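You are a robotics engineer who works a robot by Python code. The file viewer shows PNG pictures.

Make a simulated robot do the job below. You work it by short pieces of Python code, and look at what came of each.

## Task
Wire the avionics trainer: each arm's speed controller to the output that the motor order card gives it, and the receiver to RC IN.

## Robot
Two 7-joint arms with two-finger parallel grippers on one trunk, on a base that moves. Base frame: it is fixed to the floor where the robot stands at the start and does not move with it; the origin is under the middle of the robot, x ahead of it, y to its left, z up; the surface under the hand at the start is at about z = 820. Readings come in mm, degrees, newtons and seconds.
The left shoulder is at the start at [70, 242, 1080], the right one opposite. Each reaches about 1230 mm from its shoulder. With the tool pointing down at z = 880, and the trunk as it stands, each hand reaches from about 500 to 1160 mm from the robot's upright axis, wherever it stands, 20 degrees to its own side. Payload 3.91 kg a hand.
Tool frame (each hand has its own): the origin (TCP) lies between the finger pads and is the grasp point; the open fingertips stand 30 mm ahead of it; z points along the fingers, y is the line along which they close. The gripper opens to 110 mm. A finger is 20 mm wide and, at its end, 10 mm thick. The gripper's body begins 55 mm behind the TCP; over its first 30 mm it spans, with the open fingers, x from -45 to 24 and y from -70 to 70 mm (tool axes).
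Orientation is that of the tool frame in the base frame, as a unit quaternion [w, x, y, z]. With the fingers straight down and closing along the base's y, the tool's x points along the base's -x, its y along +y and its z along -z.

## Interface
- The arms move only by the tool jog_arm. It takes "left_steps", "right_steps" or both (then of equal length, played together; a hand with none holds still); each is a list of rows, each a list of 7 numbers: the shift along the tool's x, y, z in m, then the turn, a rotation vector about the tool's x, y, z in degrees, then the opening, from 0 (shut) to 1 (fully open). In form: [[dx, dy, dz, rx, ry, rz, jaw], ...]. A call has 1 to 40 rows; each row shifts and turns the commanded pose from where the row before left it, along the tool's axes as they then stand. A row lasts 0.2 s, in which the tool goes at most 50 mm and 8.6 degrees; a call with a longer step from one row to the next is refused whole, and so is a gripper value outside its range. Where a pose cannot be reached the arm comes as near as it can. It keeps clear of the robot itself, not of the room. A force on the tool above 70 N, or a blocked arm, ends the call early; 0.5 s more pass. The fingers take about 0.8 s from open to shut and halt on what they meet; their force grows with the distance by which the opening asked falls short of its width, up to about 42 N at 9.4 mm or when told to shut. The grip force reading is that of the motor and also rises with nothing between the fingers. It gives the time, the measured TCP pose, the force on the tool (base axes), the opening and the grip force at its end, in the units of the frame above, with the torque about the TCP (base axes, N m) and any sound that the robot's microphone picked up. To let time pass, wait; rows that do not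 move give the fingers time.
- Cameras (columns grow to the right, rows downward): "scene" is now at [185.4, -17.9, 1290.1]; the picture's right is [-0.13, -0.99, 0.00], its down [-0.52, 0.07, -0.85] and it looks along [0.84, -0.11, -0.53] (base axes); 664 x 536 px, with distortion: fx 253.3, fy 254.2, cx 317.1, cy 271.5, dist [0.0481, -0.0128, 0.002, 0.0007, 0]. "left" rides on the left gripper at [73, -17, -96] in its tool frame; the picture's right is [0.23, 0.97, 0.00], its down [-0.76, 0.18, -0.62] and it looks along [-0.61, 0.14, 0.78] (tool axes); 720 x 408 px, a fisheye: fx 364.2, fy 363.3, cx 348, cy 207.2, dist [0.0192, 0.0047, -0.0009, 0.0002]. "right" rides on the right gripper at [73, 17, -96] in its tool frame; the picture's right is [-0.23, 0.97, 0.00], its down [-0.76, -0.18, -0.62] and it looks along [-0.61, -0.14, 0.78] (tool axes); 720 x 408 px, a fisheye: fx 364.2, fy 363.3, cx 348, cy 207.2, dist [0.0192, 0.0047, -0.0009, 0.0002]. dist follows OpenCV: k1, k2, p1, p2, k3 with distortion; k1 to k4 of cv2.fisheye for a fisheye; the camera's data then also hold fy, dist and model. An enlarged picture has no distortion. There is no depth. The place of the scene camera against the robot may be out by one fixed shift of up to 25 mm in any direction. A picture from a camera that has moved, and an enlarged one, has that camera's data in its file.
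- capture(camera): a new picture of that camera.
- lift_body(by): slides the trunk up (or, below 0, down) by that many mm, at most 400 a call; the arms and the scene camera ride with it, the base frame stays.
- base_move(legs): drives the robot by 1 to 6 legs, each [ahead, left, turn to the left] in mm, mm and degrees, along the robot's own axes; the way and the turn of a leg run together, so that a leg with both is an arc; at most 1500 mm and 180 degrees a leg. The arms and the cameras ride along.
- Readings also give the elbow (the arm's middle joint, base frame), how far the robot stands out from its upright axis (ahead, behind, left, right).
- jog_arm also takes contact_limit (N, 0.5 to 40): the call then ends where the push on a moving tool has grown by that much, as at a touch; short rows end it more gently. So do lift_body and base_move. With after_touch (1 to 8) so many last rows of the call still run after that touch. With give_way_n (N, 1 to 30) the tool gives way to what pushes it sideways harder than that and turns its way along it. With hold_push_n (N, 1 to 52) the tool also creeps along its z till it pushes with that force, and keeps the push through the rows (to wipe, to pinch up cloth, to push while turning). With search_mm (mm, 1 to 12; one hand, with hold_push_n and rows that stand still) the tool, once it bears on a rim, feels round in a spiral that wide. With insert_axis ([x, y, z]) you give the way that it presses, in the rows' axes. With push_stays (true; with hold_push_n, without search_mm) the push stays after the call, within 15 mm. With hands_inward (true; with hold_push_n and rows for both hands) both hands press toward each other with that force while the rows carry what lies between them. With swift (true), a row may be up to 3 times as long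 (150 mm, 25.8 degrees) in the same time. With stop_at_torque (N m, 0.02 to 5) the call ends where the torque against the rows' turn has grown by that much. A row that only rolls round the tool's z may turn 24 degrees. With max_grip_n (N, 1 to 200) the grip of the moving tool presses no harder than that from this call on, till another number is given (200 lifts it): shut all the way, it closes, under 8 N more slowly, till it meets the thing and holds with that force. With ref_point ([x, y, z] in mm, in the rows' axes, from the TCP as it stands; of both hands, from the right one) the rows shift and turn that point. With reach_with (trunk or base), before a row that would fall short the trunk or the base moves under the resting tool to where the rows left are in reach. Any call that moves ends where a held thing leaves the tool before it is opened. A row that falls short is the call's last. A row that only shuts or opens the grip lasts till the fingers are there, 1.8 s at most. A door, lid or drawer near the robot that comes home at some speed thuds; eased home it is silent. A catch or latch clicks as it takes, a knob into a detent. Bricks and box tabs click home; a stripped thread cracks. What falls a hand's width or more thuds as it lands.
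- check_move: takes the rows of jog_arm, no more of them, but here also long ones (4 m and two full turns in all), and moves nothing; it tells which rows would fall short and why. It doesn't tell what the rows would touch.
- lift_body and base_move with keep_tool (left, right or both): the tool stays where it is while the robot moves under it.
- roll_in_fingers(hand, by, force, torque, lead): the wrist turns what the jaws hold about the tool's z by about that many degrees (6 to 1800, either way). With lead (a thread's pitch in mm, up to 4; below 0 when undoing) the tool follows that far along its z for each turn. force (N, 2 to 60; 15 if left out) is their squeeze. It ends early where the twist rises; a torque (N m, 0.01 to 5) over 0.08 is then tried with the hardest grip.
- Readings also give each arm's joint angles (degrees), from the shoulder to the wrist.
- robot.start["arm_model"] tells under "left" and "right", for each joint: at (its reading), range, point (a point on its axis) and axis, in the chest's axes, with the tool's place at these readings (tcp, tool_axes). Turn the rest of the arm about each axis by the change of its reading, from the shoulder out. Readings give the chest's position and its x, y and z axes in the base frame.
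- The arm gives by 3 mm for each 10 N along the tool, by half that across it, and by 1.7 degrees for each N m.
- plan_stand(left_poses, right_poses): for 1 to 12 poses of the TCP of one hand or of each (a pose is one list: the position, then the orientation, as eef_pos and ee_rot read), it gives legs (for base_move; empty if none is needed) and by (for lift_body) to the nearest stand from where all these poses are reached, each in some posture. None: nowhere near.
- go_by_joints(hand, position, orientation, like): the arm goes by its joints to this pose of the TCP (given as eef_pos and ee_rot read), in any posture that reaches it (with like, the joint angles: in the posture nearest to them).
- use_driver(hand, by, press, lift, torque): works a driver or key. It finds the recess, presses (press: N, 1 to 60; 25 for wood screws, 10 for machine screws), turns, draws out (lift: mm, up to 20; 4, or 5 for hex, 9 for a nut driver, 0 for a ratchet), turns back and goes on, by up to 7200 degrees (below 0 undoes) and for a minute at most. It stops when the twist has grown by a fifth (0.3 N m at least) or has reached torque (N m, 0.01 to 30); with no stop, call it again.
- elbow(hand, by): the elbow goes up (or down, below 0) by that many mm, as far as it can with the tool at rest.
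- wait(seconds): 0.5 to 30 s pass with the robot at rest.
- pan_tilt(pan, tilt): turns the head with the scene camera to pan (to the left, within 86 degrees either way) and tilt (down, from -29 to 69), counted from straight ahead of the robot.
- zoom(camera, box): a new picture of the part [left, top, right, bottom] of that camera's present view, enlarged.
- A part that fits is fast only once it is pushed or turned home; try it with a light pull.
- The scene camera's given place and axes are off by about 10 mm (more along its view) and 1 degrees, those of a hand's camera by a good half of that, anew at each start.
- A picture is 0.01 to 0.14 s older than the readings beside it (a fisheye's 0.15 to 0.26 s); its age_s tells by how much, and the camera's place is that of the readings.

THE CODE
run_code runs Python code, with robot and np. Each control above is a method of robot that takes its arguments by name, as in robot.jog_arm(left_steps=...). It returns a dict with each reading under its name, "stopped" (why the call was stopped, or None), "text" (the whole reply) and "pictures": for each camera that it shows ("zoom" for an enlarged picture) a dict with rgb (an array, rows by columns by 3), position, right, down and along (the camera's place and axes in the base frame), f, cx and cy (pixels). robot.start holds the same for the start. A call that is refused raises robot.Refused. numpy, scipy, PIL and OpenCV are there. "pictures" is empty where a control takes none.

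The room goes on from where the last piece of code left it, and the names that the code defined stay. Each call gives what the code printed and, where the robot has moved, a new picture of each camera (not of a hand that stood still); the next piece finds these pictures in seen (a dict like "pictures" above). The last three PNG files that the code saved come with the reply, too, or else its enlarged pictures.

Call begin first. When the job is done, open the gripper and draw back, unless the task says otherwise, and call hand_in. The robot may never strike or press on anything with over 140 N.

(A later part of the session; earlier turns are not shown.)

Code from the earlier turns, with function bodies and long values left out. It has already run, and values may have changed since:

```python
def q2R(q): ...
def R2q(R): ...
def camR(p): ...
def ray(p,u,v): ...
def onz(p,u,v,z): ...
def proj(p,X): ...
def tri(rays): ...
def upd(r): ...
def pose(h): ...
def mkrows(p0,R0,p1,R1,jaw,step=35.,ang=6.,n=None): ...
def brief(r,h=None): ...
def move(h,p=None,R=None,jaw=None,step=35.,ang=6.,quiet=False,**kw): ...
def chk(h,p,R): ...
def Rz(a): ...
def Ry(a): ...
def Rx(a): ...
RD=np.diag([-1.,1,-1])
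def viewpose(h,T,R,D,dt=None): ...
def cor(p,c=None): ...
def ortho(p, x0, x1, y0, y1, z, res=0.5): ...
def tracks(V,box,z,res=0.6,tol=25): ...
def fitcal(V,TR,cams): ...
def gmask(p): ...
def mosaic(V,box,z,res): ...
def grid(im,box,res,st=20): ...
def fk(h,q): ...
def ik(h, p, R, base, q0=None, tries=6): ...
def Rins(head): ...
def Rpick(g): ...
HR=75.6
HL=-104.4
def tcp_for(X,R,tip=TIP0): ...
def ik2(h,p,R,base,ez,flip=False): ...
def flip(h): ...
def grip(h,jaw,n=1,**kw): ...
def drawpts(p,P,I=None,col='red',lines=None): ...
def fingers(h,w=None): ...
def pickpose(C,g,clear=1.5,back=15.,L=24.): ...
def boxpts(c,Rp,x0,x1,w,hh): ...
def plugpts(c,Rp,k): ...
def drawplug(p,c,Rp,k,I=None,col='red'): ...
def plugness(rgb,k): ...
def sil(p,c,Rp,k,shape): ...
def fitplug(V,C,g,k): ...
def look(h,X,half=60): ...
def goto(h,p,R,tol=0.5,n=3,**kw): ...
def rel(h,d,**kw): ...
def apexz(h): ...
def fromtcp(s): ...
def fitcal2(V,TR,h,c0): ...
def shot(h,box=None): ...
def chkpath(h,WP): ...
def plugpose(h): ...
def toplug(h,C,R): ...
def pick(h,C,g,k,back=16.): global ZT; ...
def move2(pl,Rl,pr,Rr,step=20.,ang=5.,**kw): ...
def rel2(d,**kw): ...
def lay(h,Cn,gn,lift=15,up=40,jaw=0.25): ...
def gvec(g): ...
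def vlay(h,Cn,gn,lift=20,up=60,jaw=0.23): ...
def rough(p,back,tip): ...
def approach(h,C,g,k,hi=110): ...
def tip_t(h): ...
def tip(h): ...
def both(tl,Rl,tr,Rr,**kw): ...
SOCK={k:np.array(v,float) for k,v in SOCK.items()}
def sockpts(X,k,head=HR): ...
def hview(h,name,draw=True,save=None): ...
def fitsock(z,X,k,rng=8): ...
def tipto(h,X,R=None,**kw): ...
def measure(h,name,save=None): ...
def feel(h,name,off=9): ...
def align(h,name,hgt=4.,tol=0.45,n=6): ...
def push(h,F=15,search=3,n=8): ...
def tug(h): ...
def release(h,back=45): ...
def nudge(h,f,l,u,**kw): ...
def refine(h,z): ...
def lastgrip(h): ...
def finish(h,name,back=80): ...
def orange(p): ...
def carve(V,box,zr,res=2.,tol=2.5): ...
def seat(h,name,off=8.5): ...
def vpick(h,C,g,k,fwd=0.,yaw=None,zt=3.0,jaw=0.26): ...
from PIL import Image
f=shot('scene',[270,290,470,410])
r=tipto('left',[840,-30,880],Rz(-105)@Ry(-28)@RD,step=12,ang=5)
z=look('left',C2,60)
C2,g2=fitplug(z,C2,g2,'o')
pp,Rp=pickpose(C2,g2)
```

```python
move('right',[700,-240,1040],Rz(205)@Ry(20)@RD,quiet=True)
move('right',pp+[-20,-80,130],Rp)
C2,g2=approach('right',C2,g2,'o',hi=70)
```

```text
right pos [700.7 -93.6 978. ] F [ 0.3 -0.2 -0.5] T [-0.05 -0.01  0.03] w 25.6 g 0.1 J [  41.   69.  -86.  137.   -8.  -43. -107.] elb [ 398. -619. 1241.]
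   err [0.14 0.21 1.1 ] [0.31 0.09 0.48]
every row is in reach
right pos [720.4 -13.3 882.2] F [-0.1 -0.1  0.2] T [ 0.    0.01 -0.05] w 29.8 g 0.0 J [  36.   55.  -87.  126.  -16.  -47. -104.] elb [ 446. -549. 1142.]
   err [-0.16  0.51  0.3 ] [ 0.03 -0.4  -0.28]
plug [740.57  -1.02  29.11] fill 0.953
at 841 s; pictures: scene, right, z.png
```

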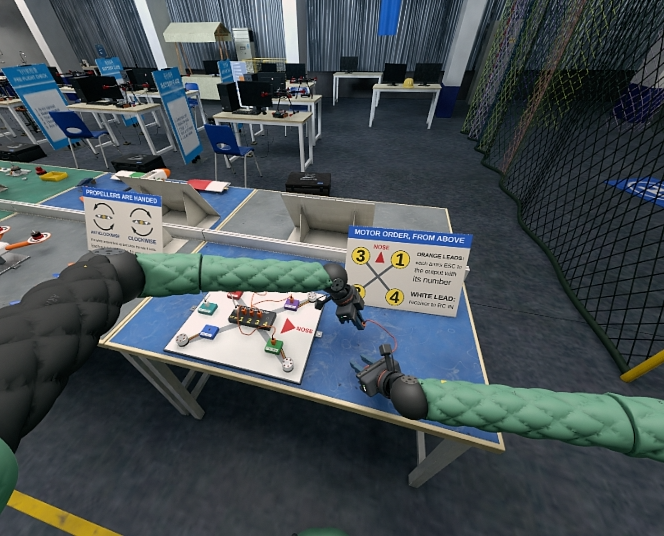

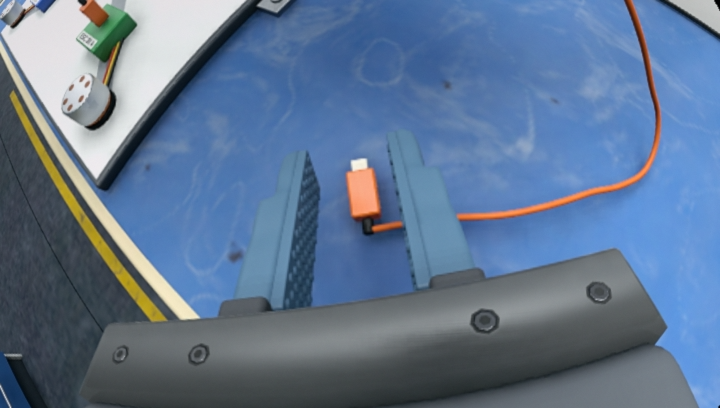

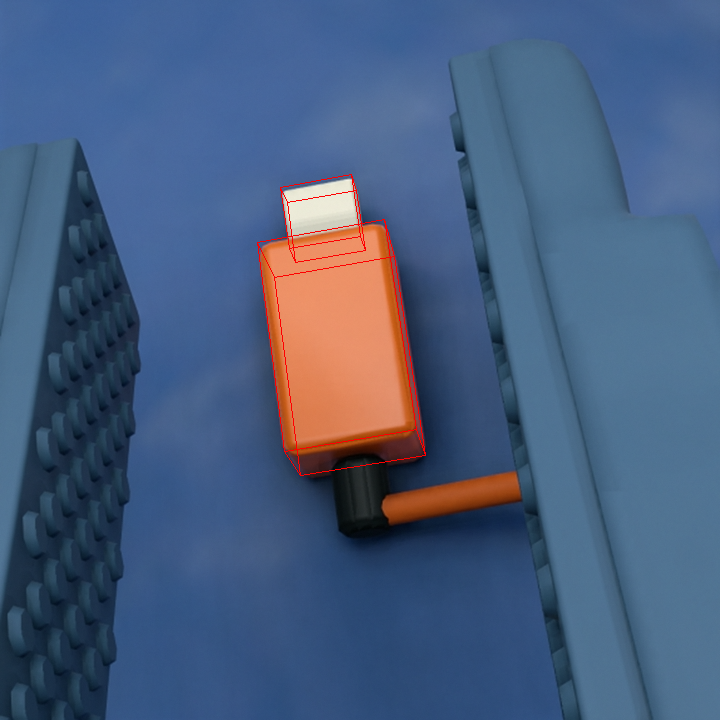

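```python
ok=pick('right',C2,g2,'o');print(ok)
if ok: refine('right',lastgrip('right'))
```

```text
right pos [722.3 -10.7 852.3] F [-0.1  0.  -0.1] T [0.   0.01 0.01] w 29.8 g 0.0 J [  34.   53.  -87.  123.  -18.  -46. -103.] elb [ 447. -542. 1126.]
   err [1.68 1.43 0.4 ] [0.17 0.11 0.38]
plug [740.93  -0.15  29.45] fill 0.942
right pos [719.2 -12.2 844.5] F [-0.1 -1.5  2.3] T [-0.02 -0.05 -0.01] w 29.8 g 0.4 J [  34.   53.  -87.  122.  -19.  -46. -102.] elb [ 438. -540. 1122.]
STOPPED stopped in row 8 (right hand): the force on the tool changed by as much as was asked; the commanded pose now lies on the row's line, as far along as the tool got
   err [0.  0.4 5.3] [-0.06 -0.18 -0.04]
touch apex z 819.0836157145789
plug [741.76  -0.88  28.23] fill 0.916
  trim [0.54 0.72 0.84] 1.21
right pos [720.2 -12.5 846.9] F [-0.2  0.1  1.2] T [ 0.02 -0.02  0.  ] w 12.8 g 42.1 J [  34.   53.  -87.  122.  -18.  -46. -103.] elb [ 442. -542. 1118.]
in hand [-3.    0.15 31.  ] front gap 5.168743650309988 apex clear 1.8673587452237825
True
right refine [-1.39 -0.4 ]
at 846 s; pictures: scene, right, right_grip.png
```

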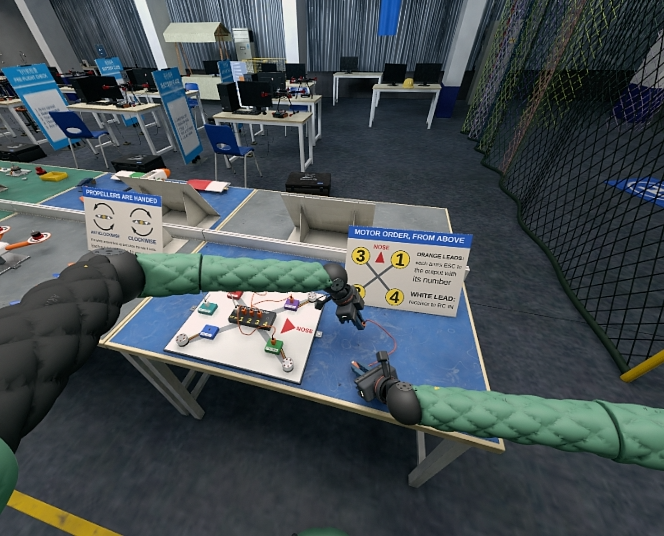

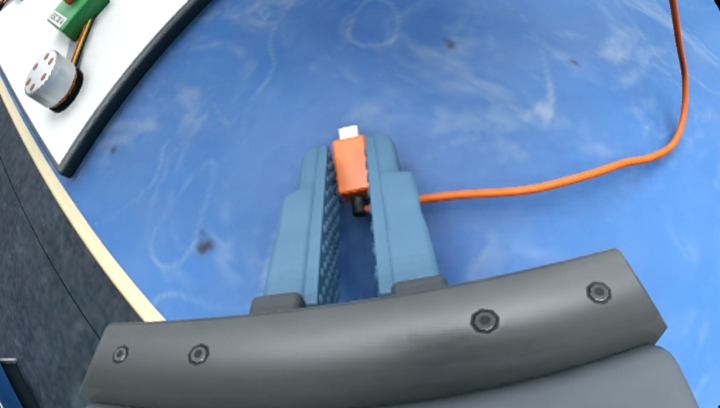

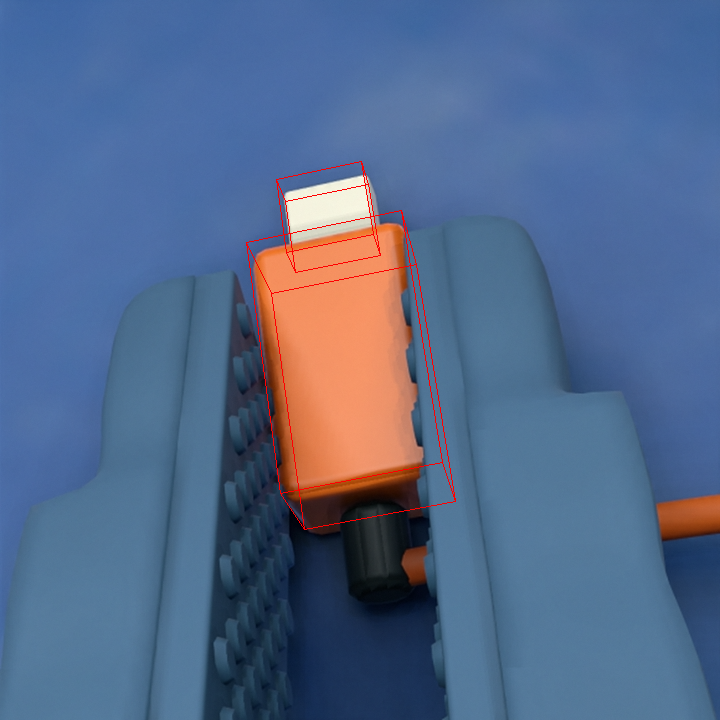

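```python
rel('right',[0,0,30],step=8,quiet=True)
RP=Rz(208)@Ry(55)@RD
r=both([850,90,930],Rins(HL),[750,-40,950],RP,step=15)
r=both([800,170,940],Rins(HL),[790,-40,1010],RP,step=15)
f=shot('scene',[250,250,470,410]);Image.fromarray(f['rgb']).save('s.png')
```

```text
left pos [854.6 112.8 974.5] F [ 0.1 -0.6 -0.4] T [-0.01  0.03  0.01] w 12.7 g 41.5 J [ 70.  37. -96. 103.  96. -50. -48.] elb [ 663.  654. 1263.]
right pos [712.6 -60.5 970.3] F [ 0.1  0.8 -0.2] T [-0.01  0.05 -0.02] w 12.8 g 42.1 J [  40.   63.  -85.  135.   -9.  -50. -106.] elb [ 423. -592. 1203.]
left pos [806.1 188.6 981.6] F [0.5 0.1 0.3] T [ 0.02 -0.01  0.03] w 12.7 g 42.1 J [ 70.  47. -96. 111.  95. -50. -49.] elb [ 605.  725. 1277.]
right pos [ 752.8  -57.6 1030.1] F [0.1 0.1 0.9] T [-0.05 -0.02 -0.02] w 12.8 g 42.6 J [  47.   63.  -83.  136.    3.  -51. -111.] elb [ 451. -598. 1231.]
at 852 s; pictures: scene, right, left, s.png
```

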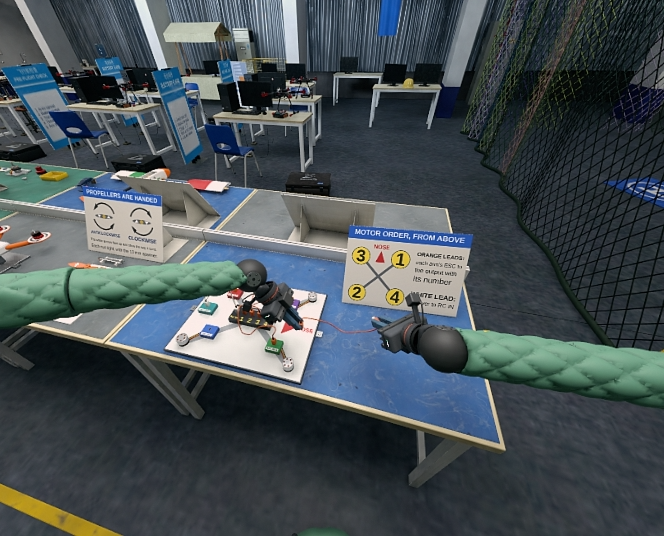

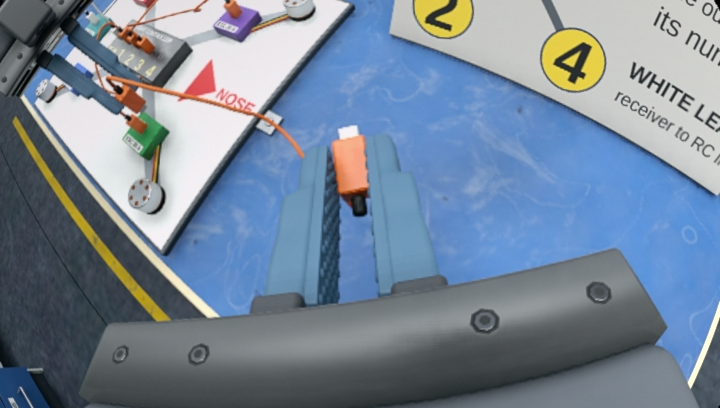

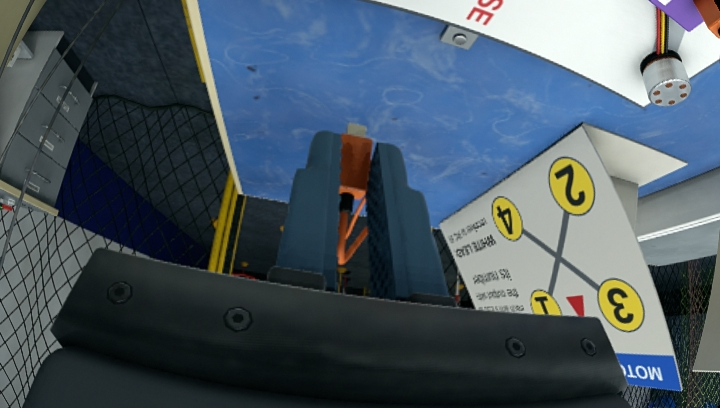

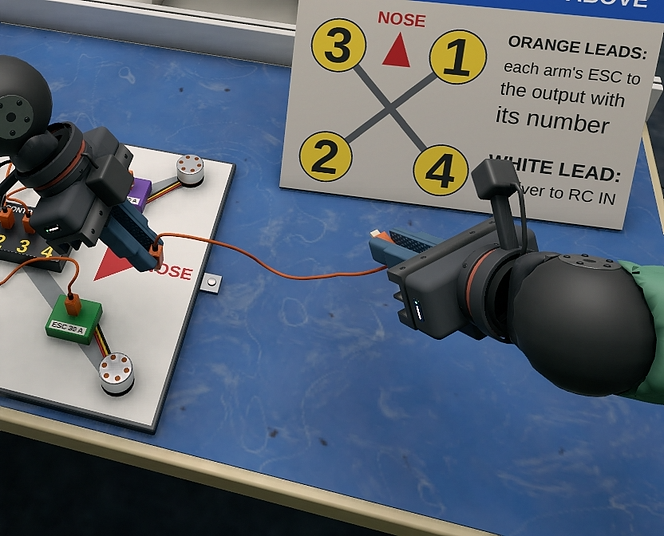

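```python
r=both([750,170,960],Rins(HL),[795,-25,1000],Rz(195)@Ry(35)@RD)
if r and not r['stopped']: r=both([750,180,970],Rins(HL),[780,-10,975],Rz(140)@Ry(-5)@RD)
if r and not r['stopped']: r=both([800,250,1000],Rins(HL),[790,45,1000],Rins(HR))
f=shot('scene',[190,230,410,390]);Image.fromarray(f['rgb']).save('s.png')
print(SOCK)
```

```text
left pos [ 755.4  192.1 1001. ] F [ 0.8 -1.4 -0.2] T [-0.03  0.    0.  ] w 12.7 g 42.0 J [ 70.  50. -97. 119.  92. -49. -44.] elb [ 590.  748. 1288.]
right pos [ 762.7  -31.5 1032.3] F [ 0.   0.4 -0.8] T [-0.02  0.04  0.01] w 12.8 g 42.0 J [  55.   54.  -84.  135.   27.  -75. -110.] elb [ 530. -544. 1223.]
left pos [ 756.1  201.2 1012.1] F [ 0.4  0.  -0.7] T [-0.01  0.01 -0.02] w 12.7 g 41.4 J [ 71.  51. -96. 120.  92. -50. -44.] elb [ 583.  754. 1293.]
right pos [ 779.4   -8.  1022.5] F [0.  0.8 0. ] T [-0.04 -0.02  0.02] w 12.8 g 42.1 J [ 52.  44. -69. 120.  68. -95. -69.] elb [ 580. -476. 1171.]
left pos [ 803.4  268.8 1043.4] F [-1.1  0.4 -0.2] T [0.01 0.03 0.02] w 12.7 g 41.7 J [ 73.  56. -93. 115. 102. -55. -56.] elb [ 554.  783. 1318.]
right pos [ 785.3   24.8 1040.4] F [ 0.3 -1.   0.1] T [ 0.01  0.01 -0.01] w 12.8 g 41.9 J [ 35.  46. -52. 124.  65. -69. -15.] elb [ 489. -502. 1105.]
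{'RC': array([941.91, 413.93, 852.59]), '1': array([934.94, 386.36, 853.55]), '2': array([927.46, 356.41, 853.53]), '3': array([919.48, 326.12, 853.59]), '4': array([911.77, 296.54, 852.59]), 'red': array([1049.47,  446.84,  849.36]), 'teal': array([976.88, 533.72, 849.7 ]), 'blue': array([869. , 491.7, 849. ]), 'purple': array([987.06, 214.32, 849.03]), 'green': array([809.33, 261.88, 850.83])}
at 862 s; pictures: scene, right, left, s.png
```

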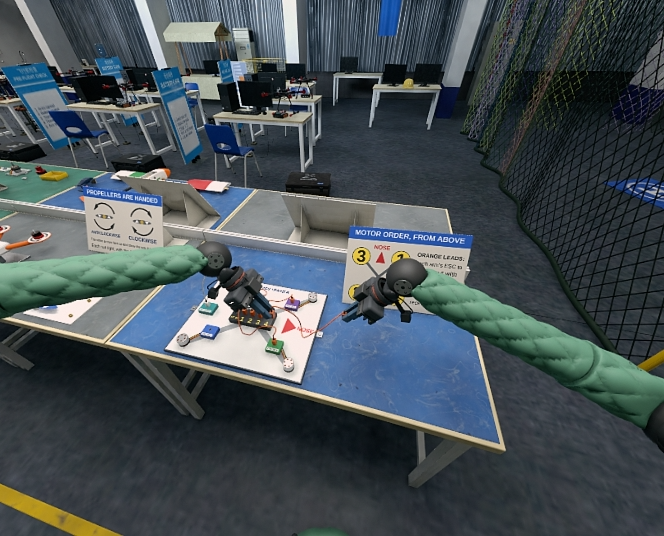

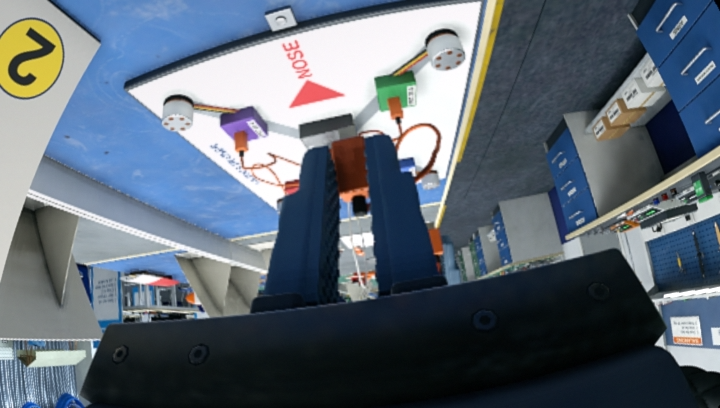

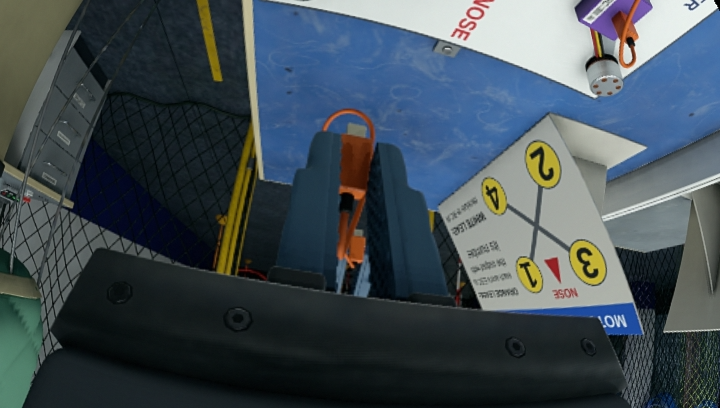

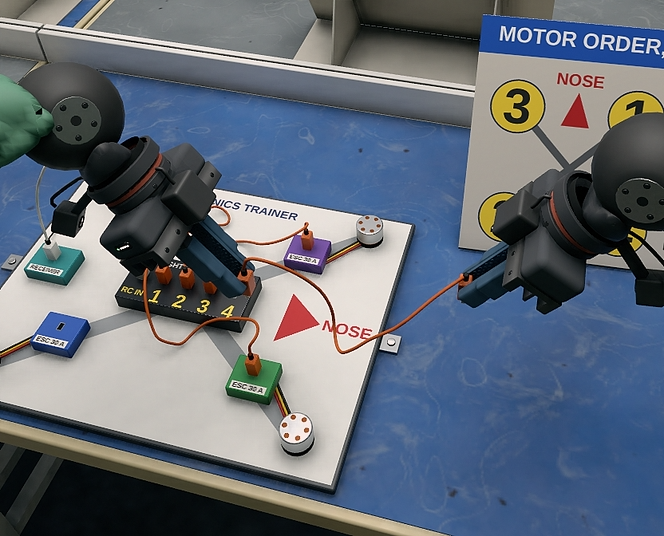

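```python
r=upd(robot.elbow(hand='right',by=130));brief(r,'right')
r=both([800,300,1045],Rins(HL),[790,90,1045],Rins(HR))
if r and not r['stopped']: r=both([820,485,1040],Rins(HL),[810,270,1045],Rins(HR))
f=shot('scene',[130,220,350,390]);Image.fromarray(f['rgb']).save('s.png')
```

```text
right pos [ 785.4   24.5 1040.4] F [ 0.1  0.8 -0.1] T [-0.01 -0.04  0.  ] w 12.8 g 42.2 J [ 58.  53. -79. 124.  70. -53.  -8.] elb [ 547. -539. 1233.]
left pos [ 803.8  322.9 1087.7] F [-0.1 -0.9 -0.7] T [0.   0.   0.01] w 12.7 g 42.0 J [ 75.  62. -91. 116. 106. -59. -60.] elb [ 514.  813. 1342.]
right pos [ 784.3   69.1 1087.7] F [0.1 0.  0.2] T [ 0.   -0.01  0.01] w 12.8 g 41.8 J [ 62.  49. -79. 126.  69. -57.  -0.] elb [ 584. -510. 1243.]
left pos [ 825.2  503.8 1081.7] F [-0.6 -0.3  0.4] T [ 0.02 -0.01 -0.02] w 12.7 g 42.0 J [ 76.  73. -92. 108. 116. -67. -79.] elb [ 424.  859. 1363.]
right pos [ 807.5  251.9 1084.6] F [ 0.5  0.4 -0.3] T [ 0.02 -0.01  0.  ] w 12.8 g 41.7 J [ 64.  28. -81. 116.  62. -62.  10.] elb [ 690. -351. 1203.]
at 868 s; pictures: scene, right, left, s.png
```

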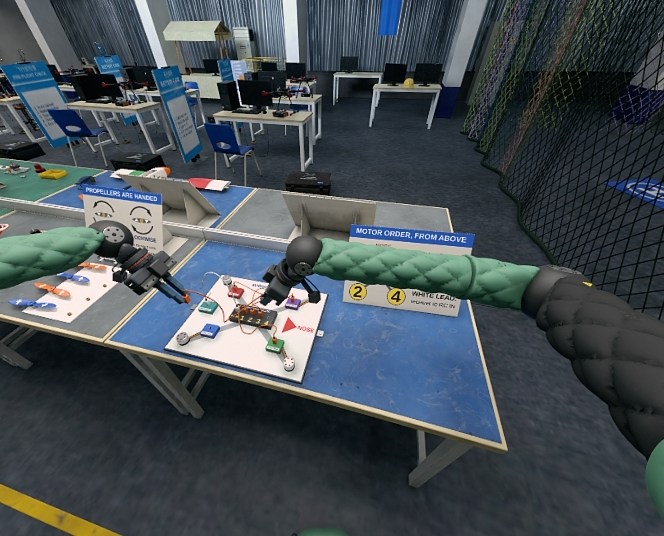

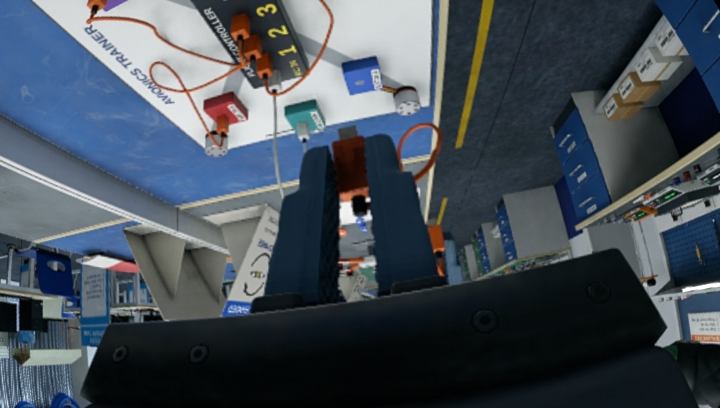

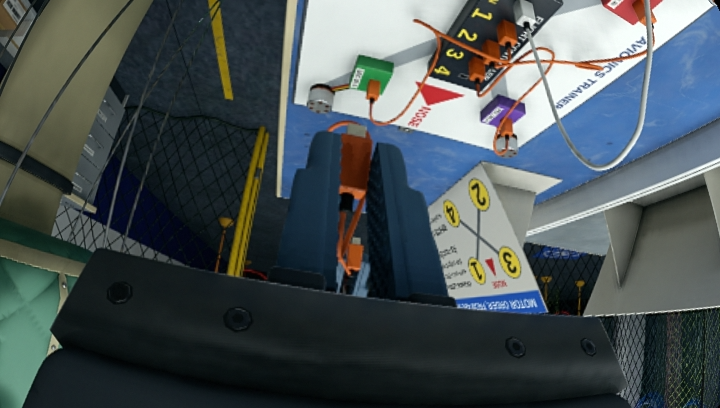

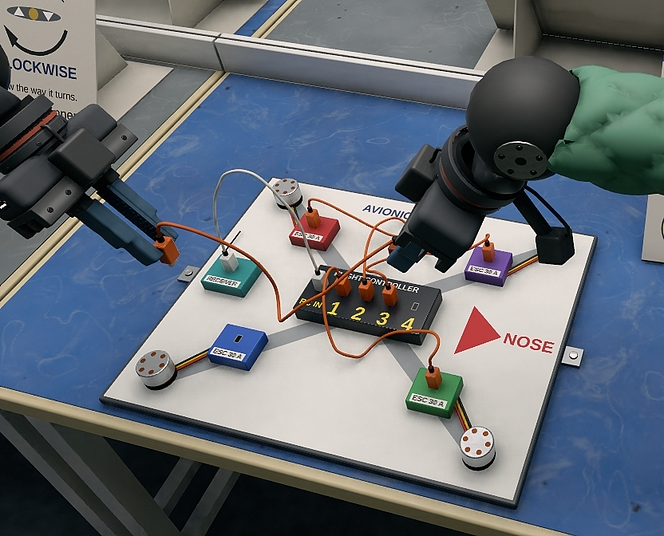

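```python
r=both([855,495,920],Rins(HL),[820,285,1010],Rins(HR))
r=both(SOCK['blue']+gvec(HL)*5+[0,0,14],Rins(HL),[830,290,985],Rins(HR),step=10)
print(tip('left'))
measure('left','blue',save='m.png')
f=shot('scene',[150,250,330,390]);Image.fromarray(f['rgb']).save('s.png')
```

```text
left pos [859.8 516.6 960.1] F [ 0.1 -0.5 -0.7] T [-0.02  0.03 -0.01] w 12.7 g 42.0 J [ 68.  66. -93.  96. 116. -62. -88.] elb [ 472.  836. 1317.]
right pos [ 813.7  265.5 1052.2] F [ 0.3  0.1 -0.2] T [-0.01  0.01 -0.01] w 12.8 g 41.8 J [ 62.  26. -82. 113.  60. -60.   9.] elb [ 688. -335. 1186.]
left pos [873.8 506.7 906.5] F [0.2 0.2 0.4] T [-0.01  0.01  0.02] w 12.7 g 42.5 J [ 65.  62. -94.  92. 116. -59. -91.] elb [ 491.  817. 1291.]
right pos [ 825.2  270.1 1026.2] F [-0.4 -0.1  0. ] T [-0.03 -0.02 -0.01] w 12.8 g 42.1 J [ 61.  26. -82. 110.  59. -59.   8.] elb [ 688. -328. 1172.]
[868.53 485.94 864.65]
left blue socket [870.86 492.78 849.  ] yaw 75.2 score 0.99 socket-tip (fwd,left,up) [ -7.2    0.55 -15.65]
at 872 s; pictures: scene, right, left, m.png, s.png
```

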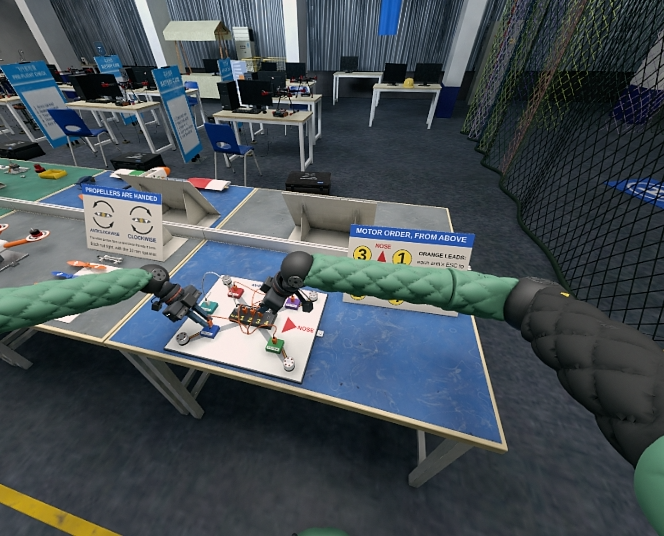

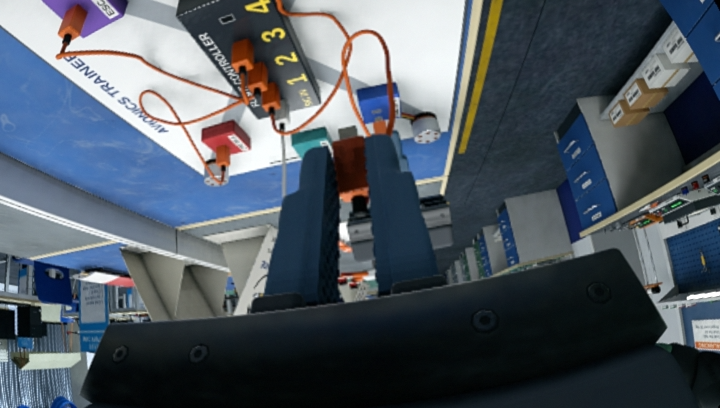

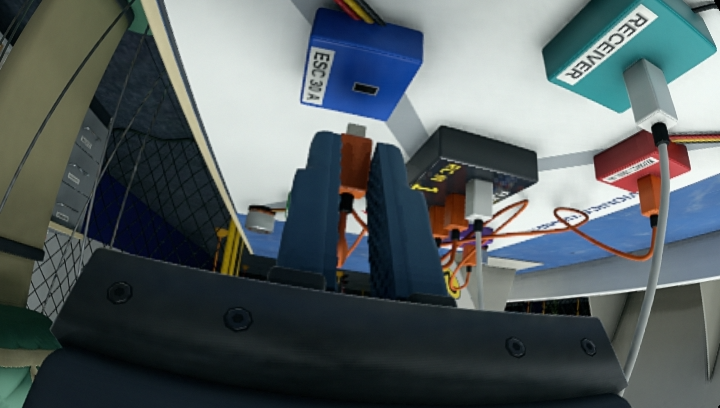

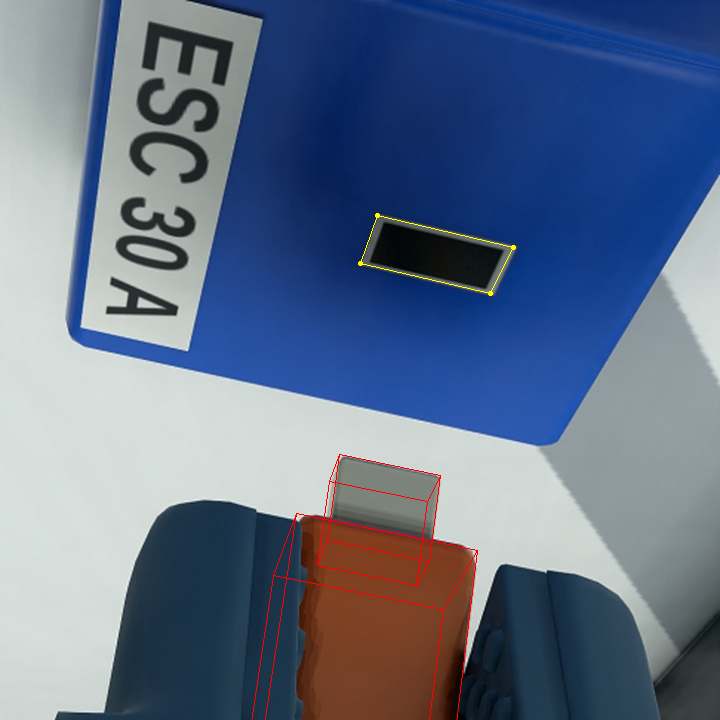

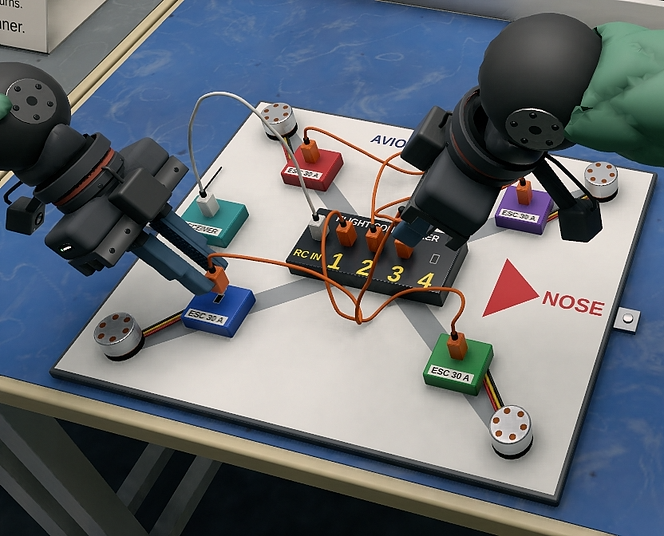

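```python
ok=seat('left','blue',off=8.0);print(ok)
```

```text
left blue socket [870.86 492.77 849.  ] yaw 75.2 score 0.99 socket-tip (fwd,left,up) [ -7.2    0.56 -15.65]
left pos [876.8 505.9 891.9] F [-0.2 -0.4 -0.5] T [-0.01 -0.02 -0.01] w 12.7 g 42.1 J [ 66.  62. -96.  90. 117. -58. -92.] elb [ 498.  816. 1289.]
STOPPED stopped in row 7 (left hand): the force on the tool changed by as much as was asked; the commanded pose now lies on the row's line, as far along as the tool got
   err [ 0.5 -1.4 10.1] [-0.11 -0.04  0.09]
tip at touch [871.24 485.11 850.1 ]
left blue socket [872.84 494.05 850.1 ] yaw 75.8 score 0.96 socket-tip (fwd,left,up) [-9.06 -0.68  0.  ]
left pos [876.2 516.4 890.1] F [-0.9  0.8 -0.1] T [ 0.05 -0.02  0.01] w 12.7 g 42.3 J [ 65.  62. -95.  90. 117. -59. -93.] elb [ 495.  816. 1286.]
STOPPED stopped in row 11 (left hand): the force on the tool changed by as much as was asked; the commanded pose now lies on the row's line, as far along as the tool got
   err [0.7 1.9 2.9] [0. 0. 0.]
tip-socket [-2.19  1.55 -1.8 ]
True
at 879 s; pictures: scene, left, left.png, in.png
```

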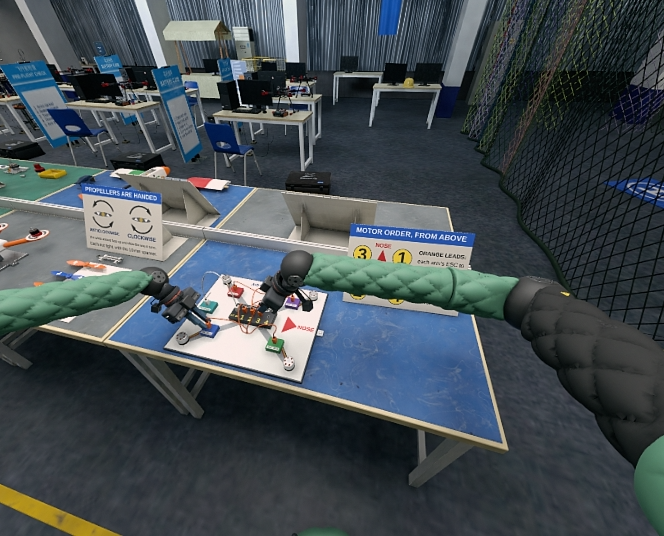

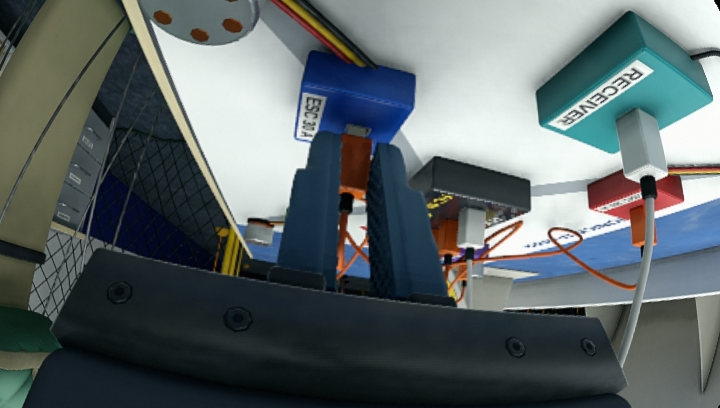

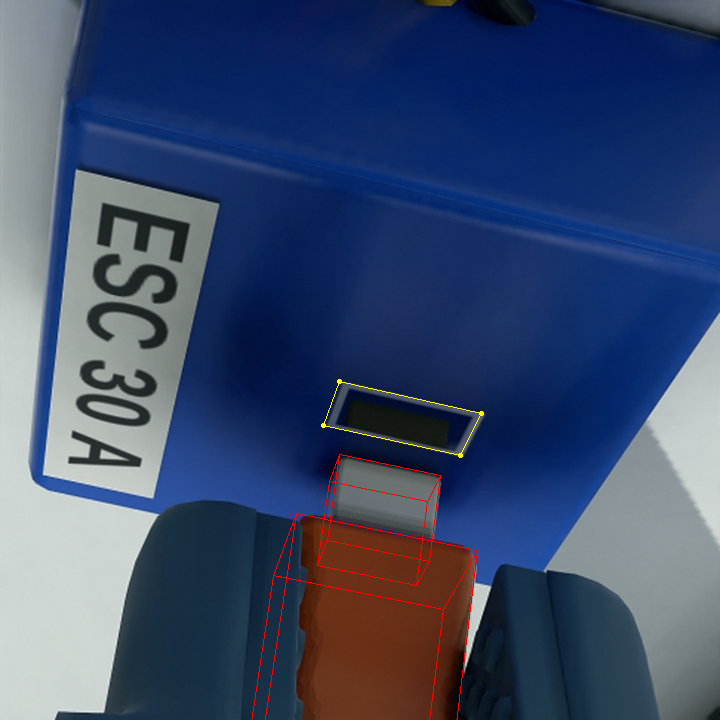

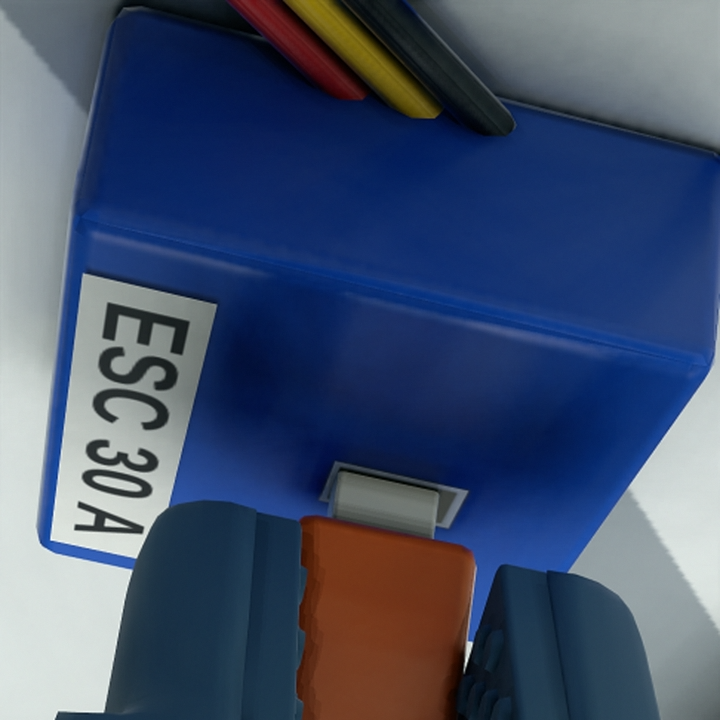

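```python
ok=finish('left','blue',back=80);print(ok)
```

```text
["left joints allow a turn about the tool's z of: [80.0, -290.0]", 'the left tool went since the first touch: [0.7, 1.9, -5.7]', 'heard: snap', 'stopped in row 8 (left hand): it sank and bears again, or is held from two sides; the commanded pose is now the measured one']
left pos [877.7 517.6 883.2] F [-1.2 -0.4  1.2] T [-0.02  0.04 -0.03] w 12.7 g 42.3 J [ 63.  62. -93.  88. 121. -60. -97.] elb [ 496.  812. 1275.]
STOPPED stopped in row 8 (left hand): it sank and bears again, or is held from two sides; the commanded pose is now the measured one
  >> heard: snap
depth [-1.45  0.45 -7.36]
left pos [877.7 517.5 883.2] F [-0.8  0.5 -0.1] T [ 0.05 -0.02 -0.02] w 12.7 g 42.3 J [ 63.  62. -93.  88. 120. -60. -96.] elb [ 496.  812. 1275.]
STOPPED stopped in row 4 (left hand): the force on the tool changed by as much as was asked; the commanded pose now lies on the row's line, as far along as the tool got
   err [ 0.  -0.1 -3. ] [ 0.1  -0.06  0.11]
tug: held [ 0.09 -0.04 -0.05]
left pos [890.2 567.  945.8] F [0.5 1.1 0.2] T [ 0.01 -0.01  0.03] w 23.8 g 0.1 J [ 66.  65. -91.  87. 122. -66. -98.] elb [ 480.  830. 1308.]
   err [-1.56  0.82 -0.89] [ 0.1  -0.06  0.11]
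True
at 887 s; pictures: scene, left, home.png
```

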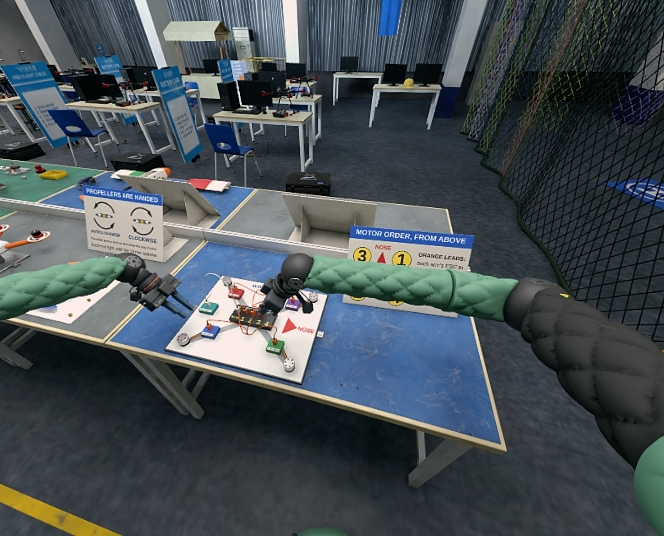

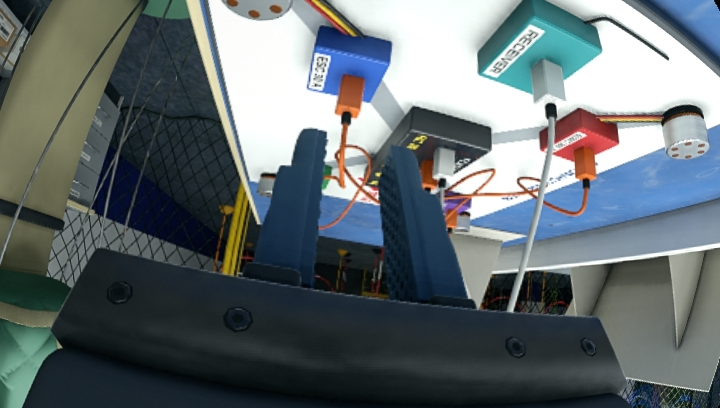

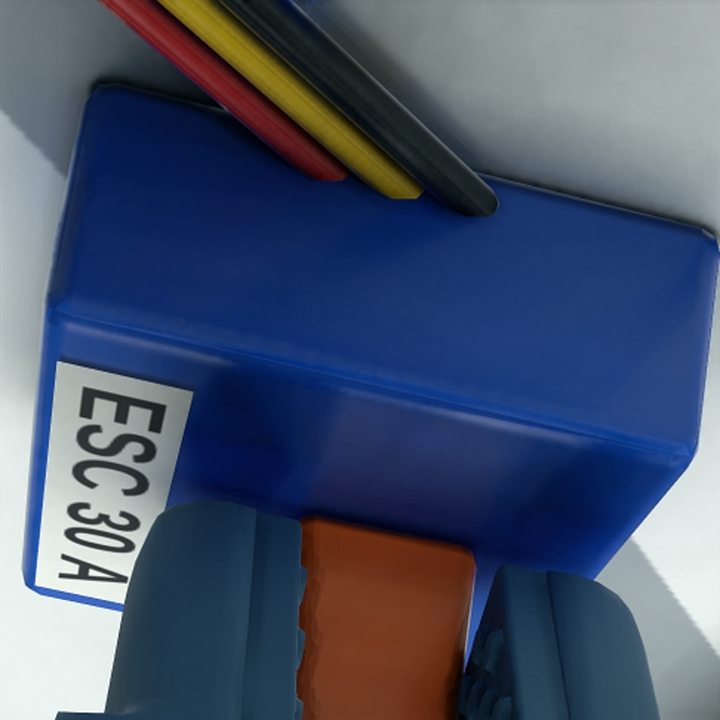

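```python
move('left',[830,620,1010],Rins(HL),step=20)
print(chkpath('right',[(np.array([890,285,940.])-Rins(HR)@tip_t('right'),Rins(HR)),(SOCK['4']-[0,0,8]-Rins(HR)@tip_t('right'),Rins(HR))]))
r=tipto('right',[890,285,935],step=12);brief(r,'right')
r=tipto('right',SOCK['4']+gvec(HR)*3+[0,0,16],step=8);brief(r,'right')
measure('right','4',save='m.png')
f=shot('scene',[170,260,330,380]);Image.fromarray(f['rgb']).save('s.png')
```

```text
left pos [ 829.8  616.9 1011.3] F [-0.5 -0.1 -0.1] T [ 0.01  0.03 -0.04] w 23.8 g 0.0 J [ 68.  75. -89.  96. 119. -69. -95.] elb [ 402.  868. 1352.]
   err [-0.2 -3.1  1.3] [-0.14 -0.21 -0.1 ]
(3, 'every row is in reach')
right pos [886.1 265.3 979.1] F [-0.2  0.8  0.4] T [-0.01 -0.04  0.03] w 12.7 g 41.7 J [ 60.  24. -83. 100.  62. -54.  -1.] elb [ 687. -312. 1164.]
right pos [909.7 280.7 908.9] F [0.1 0.5 0. ] T [ 0.02 -0.03  0.02] w 12.7 g 42.2 J [ 57.  21. -84.  91.  63. -49.  -6.] elb [ 678. -288. 1139.]
right 4 socket [913.39 300.42 852.59] yaw 75.4 score 0.65 socket-tip (fwd,left,up) [ -0.26   0.81 -14.74]
at 893 s; pictures: scene, right, left, m.png, s.png
```

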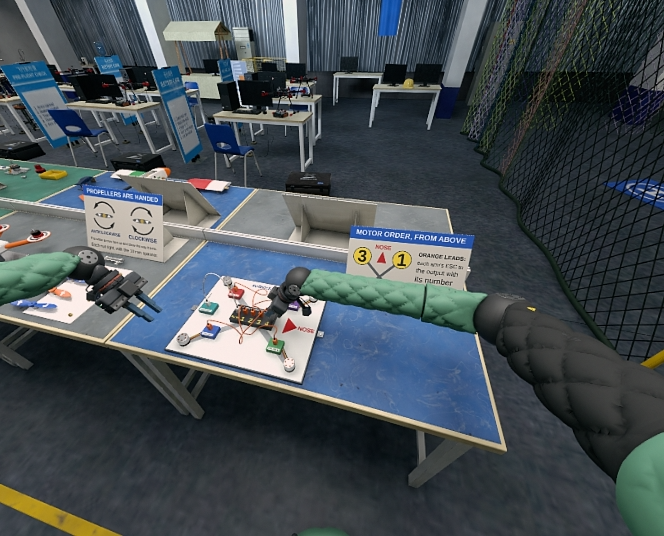

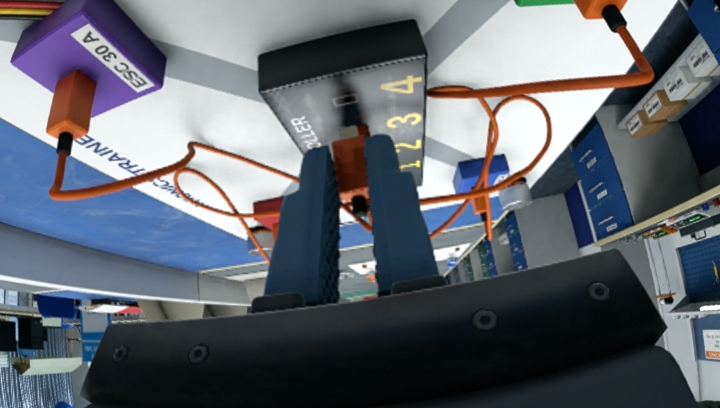

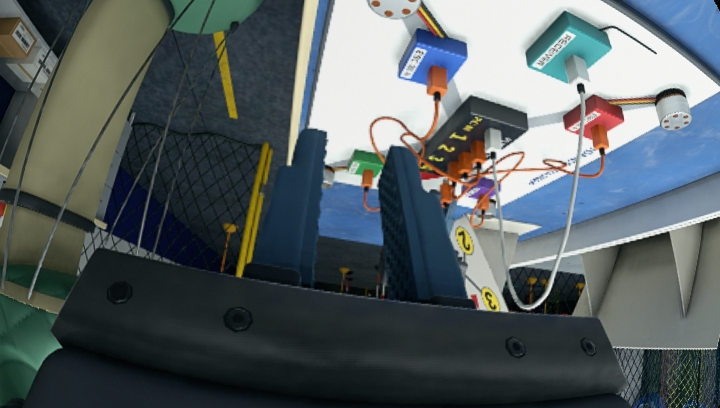

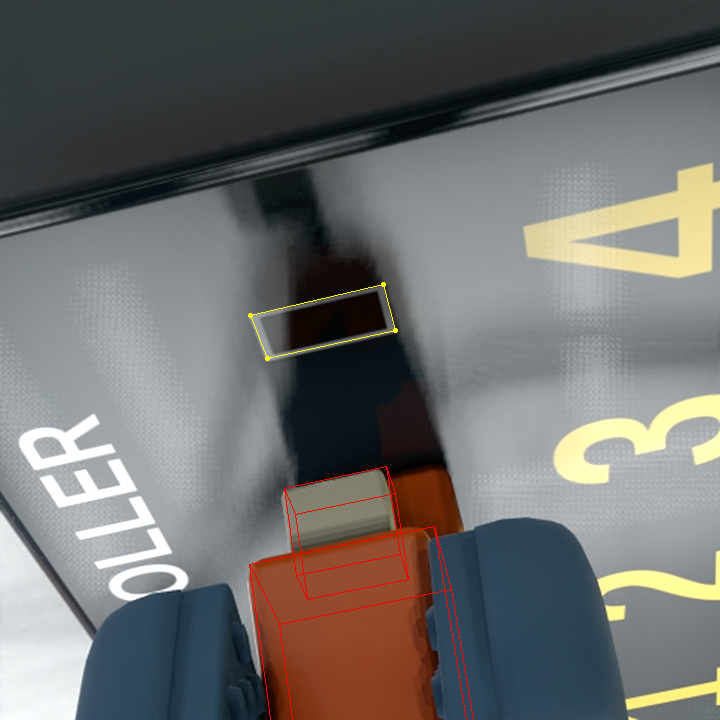

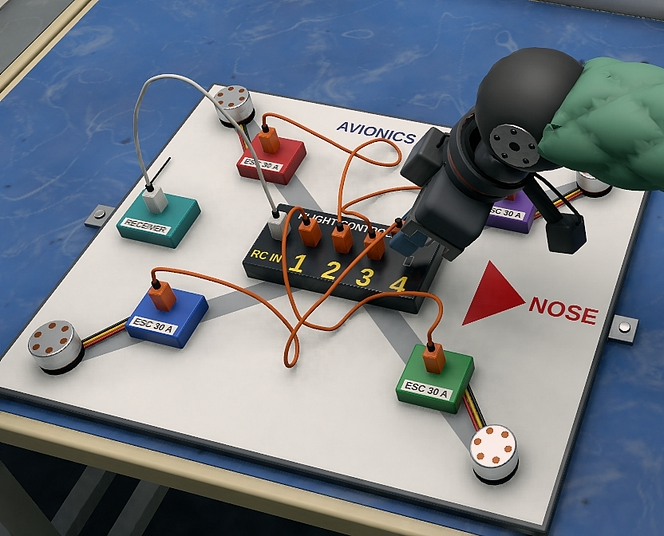

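```python
SOCK['4'][2]=853.3
ok=seat('right','4',off=7.5);print(ok)
```

```text
right 4 socket [913.04 299.42 853.3 ] yaw 75.4 score 0.66 socket-tip (fwd,left,up) [ -1.31   0.9  -14.03]
right pos [910.5 287.4 895.8] F [0.6 0.1 0. ] T [ 0.02 -0.02 -0.02] w 12.7 g 42.4 J [ 56.  20. -84.  90.  62. -49.  -8.] elb [ 679. -276. 1130.]
STOPPED stopped in row 9 (right hand): the force on the tool changed by as much as was asked; the commanded pose now lies on the row's line, as far along as the tool got
   err [0.5 0.3 7.5] [0. 0. 0.]
tip at touch [915.01 307.12 854.21]
right 4 socket [912.56 297.19 854.21] yaw 75.7 score 0.63 socket-tip (fwd,left,up) [-10.23  -0.1    0.  ]
right pos [907.8 277.4 897.4] F [-0.1  0.4  0.1] T [0.01 0.01 0.01] w 12.7 g 41.7 J [ 56.  21. -84.  91.  62. -48.  -8.] elb [ 674. -288. 1130.]
STOPPED stopped in row 5 (right hand): the force on the tool changed by as much as was asked; the commanded pose now lies on the row's line, as far along as the tool got
   err [0.6 0.2 6. ] [0. 0. 0.]
tip-socket [-0.23  0.06  1.66]
True
at 900 s; pictures: scene, right, right.png, in.png
```

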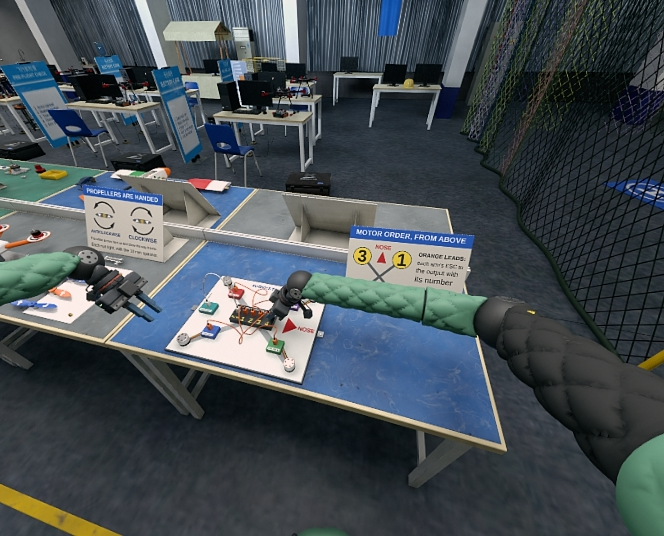

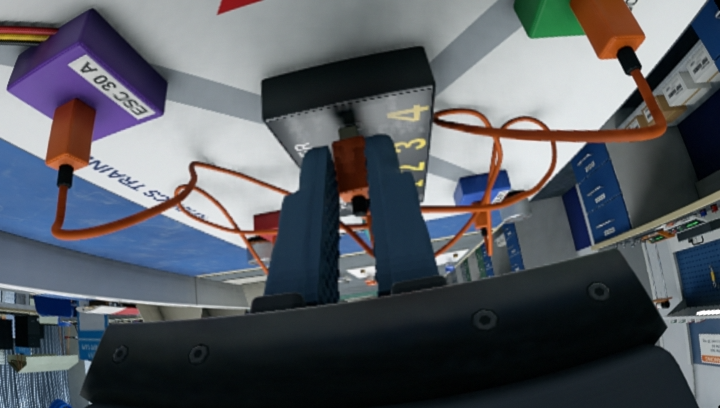

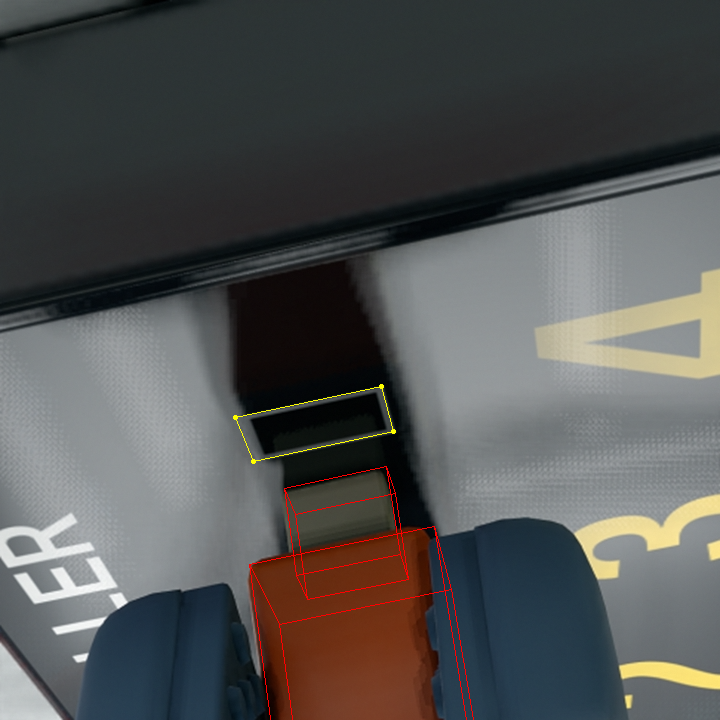

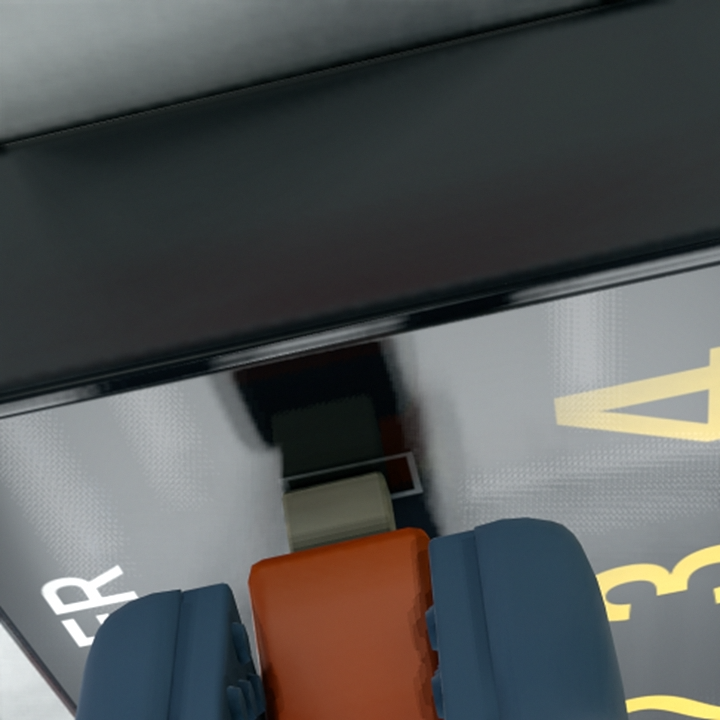

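```python
nudge('right',-0.5,0.9,0.5)
r=rel('right',[0,0,-6],step=0.5,contact_limit=4,quiet=True)
print(tip('right')-SOCK['4']);_=hview('right','4',draw=False,save='in.png')
```

```text
right pos [906.7 278.2 894.1] F [-1.   0.6 -1. ] T [0.02 0.07 0.04] w 12.7 g 42.1 J [ 56.  21. -84.  91.  62. -48.  -8.] elb [ 672. -287. 1128.]
STOPPED stopped in row 11 (right hand): the force on the tool changed by as much as was asked; the commanded pose now lies on the row's line, as far along as the tool got
   err [-0.1  0.9  3.2] [0.09 0.07 0.03]
[-1.25  1.02 -1.55]
at 903 s; pictures: scene, in.png
```

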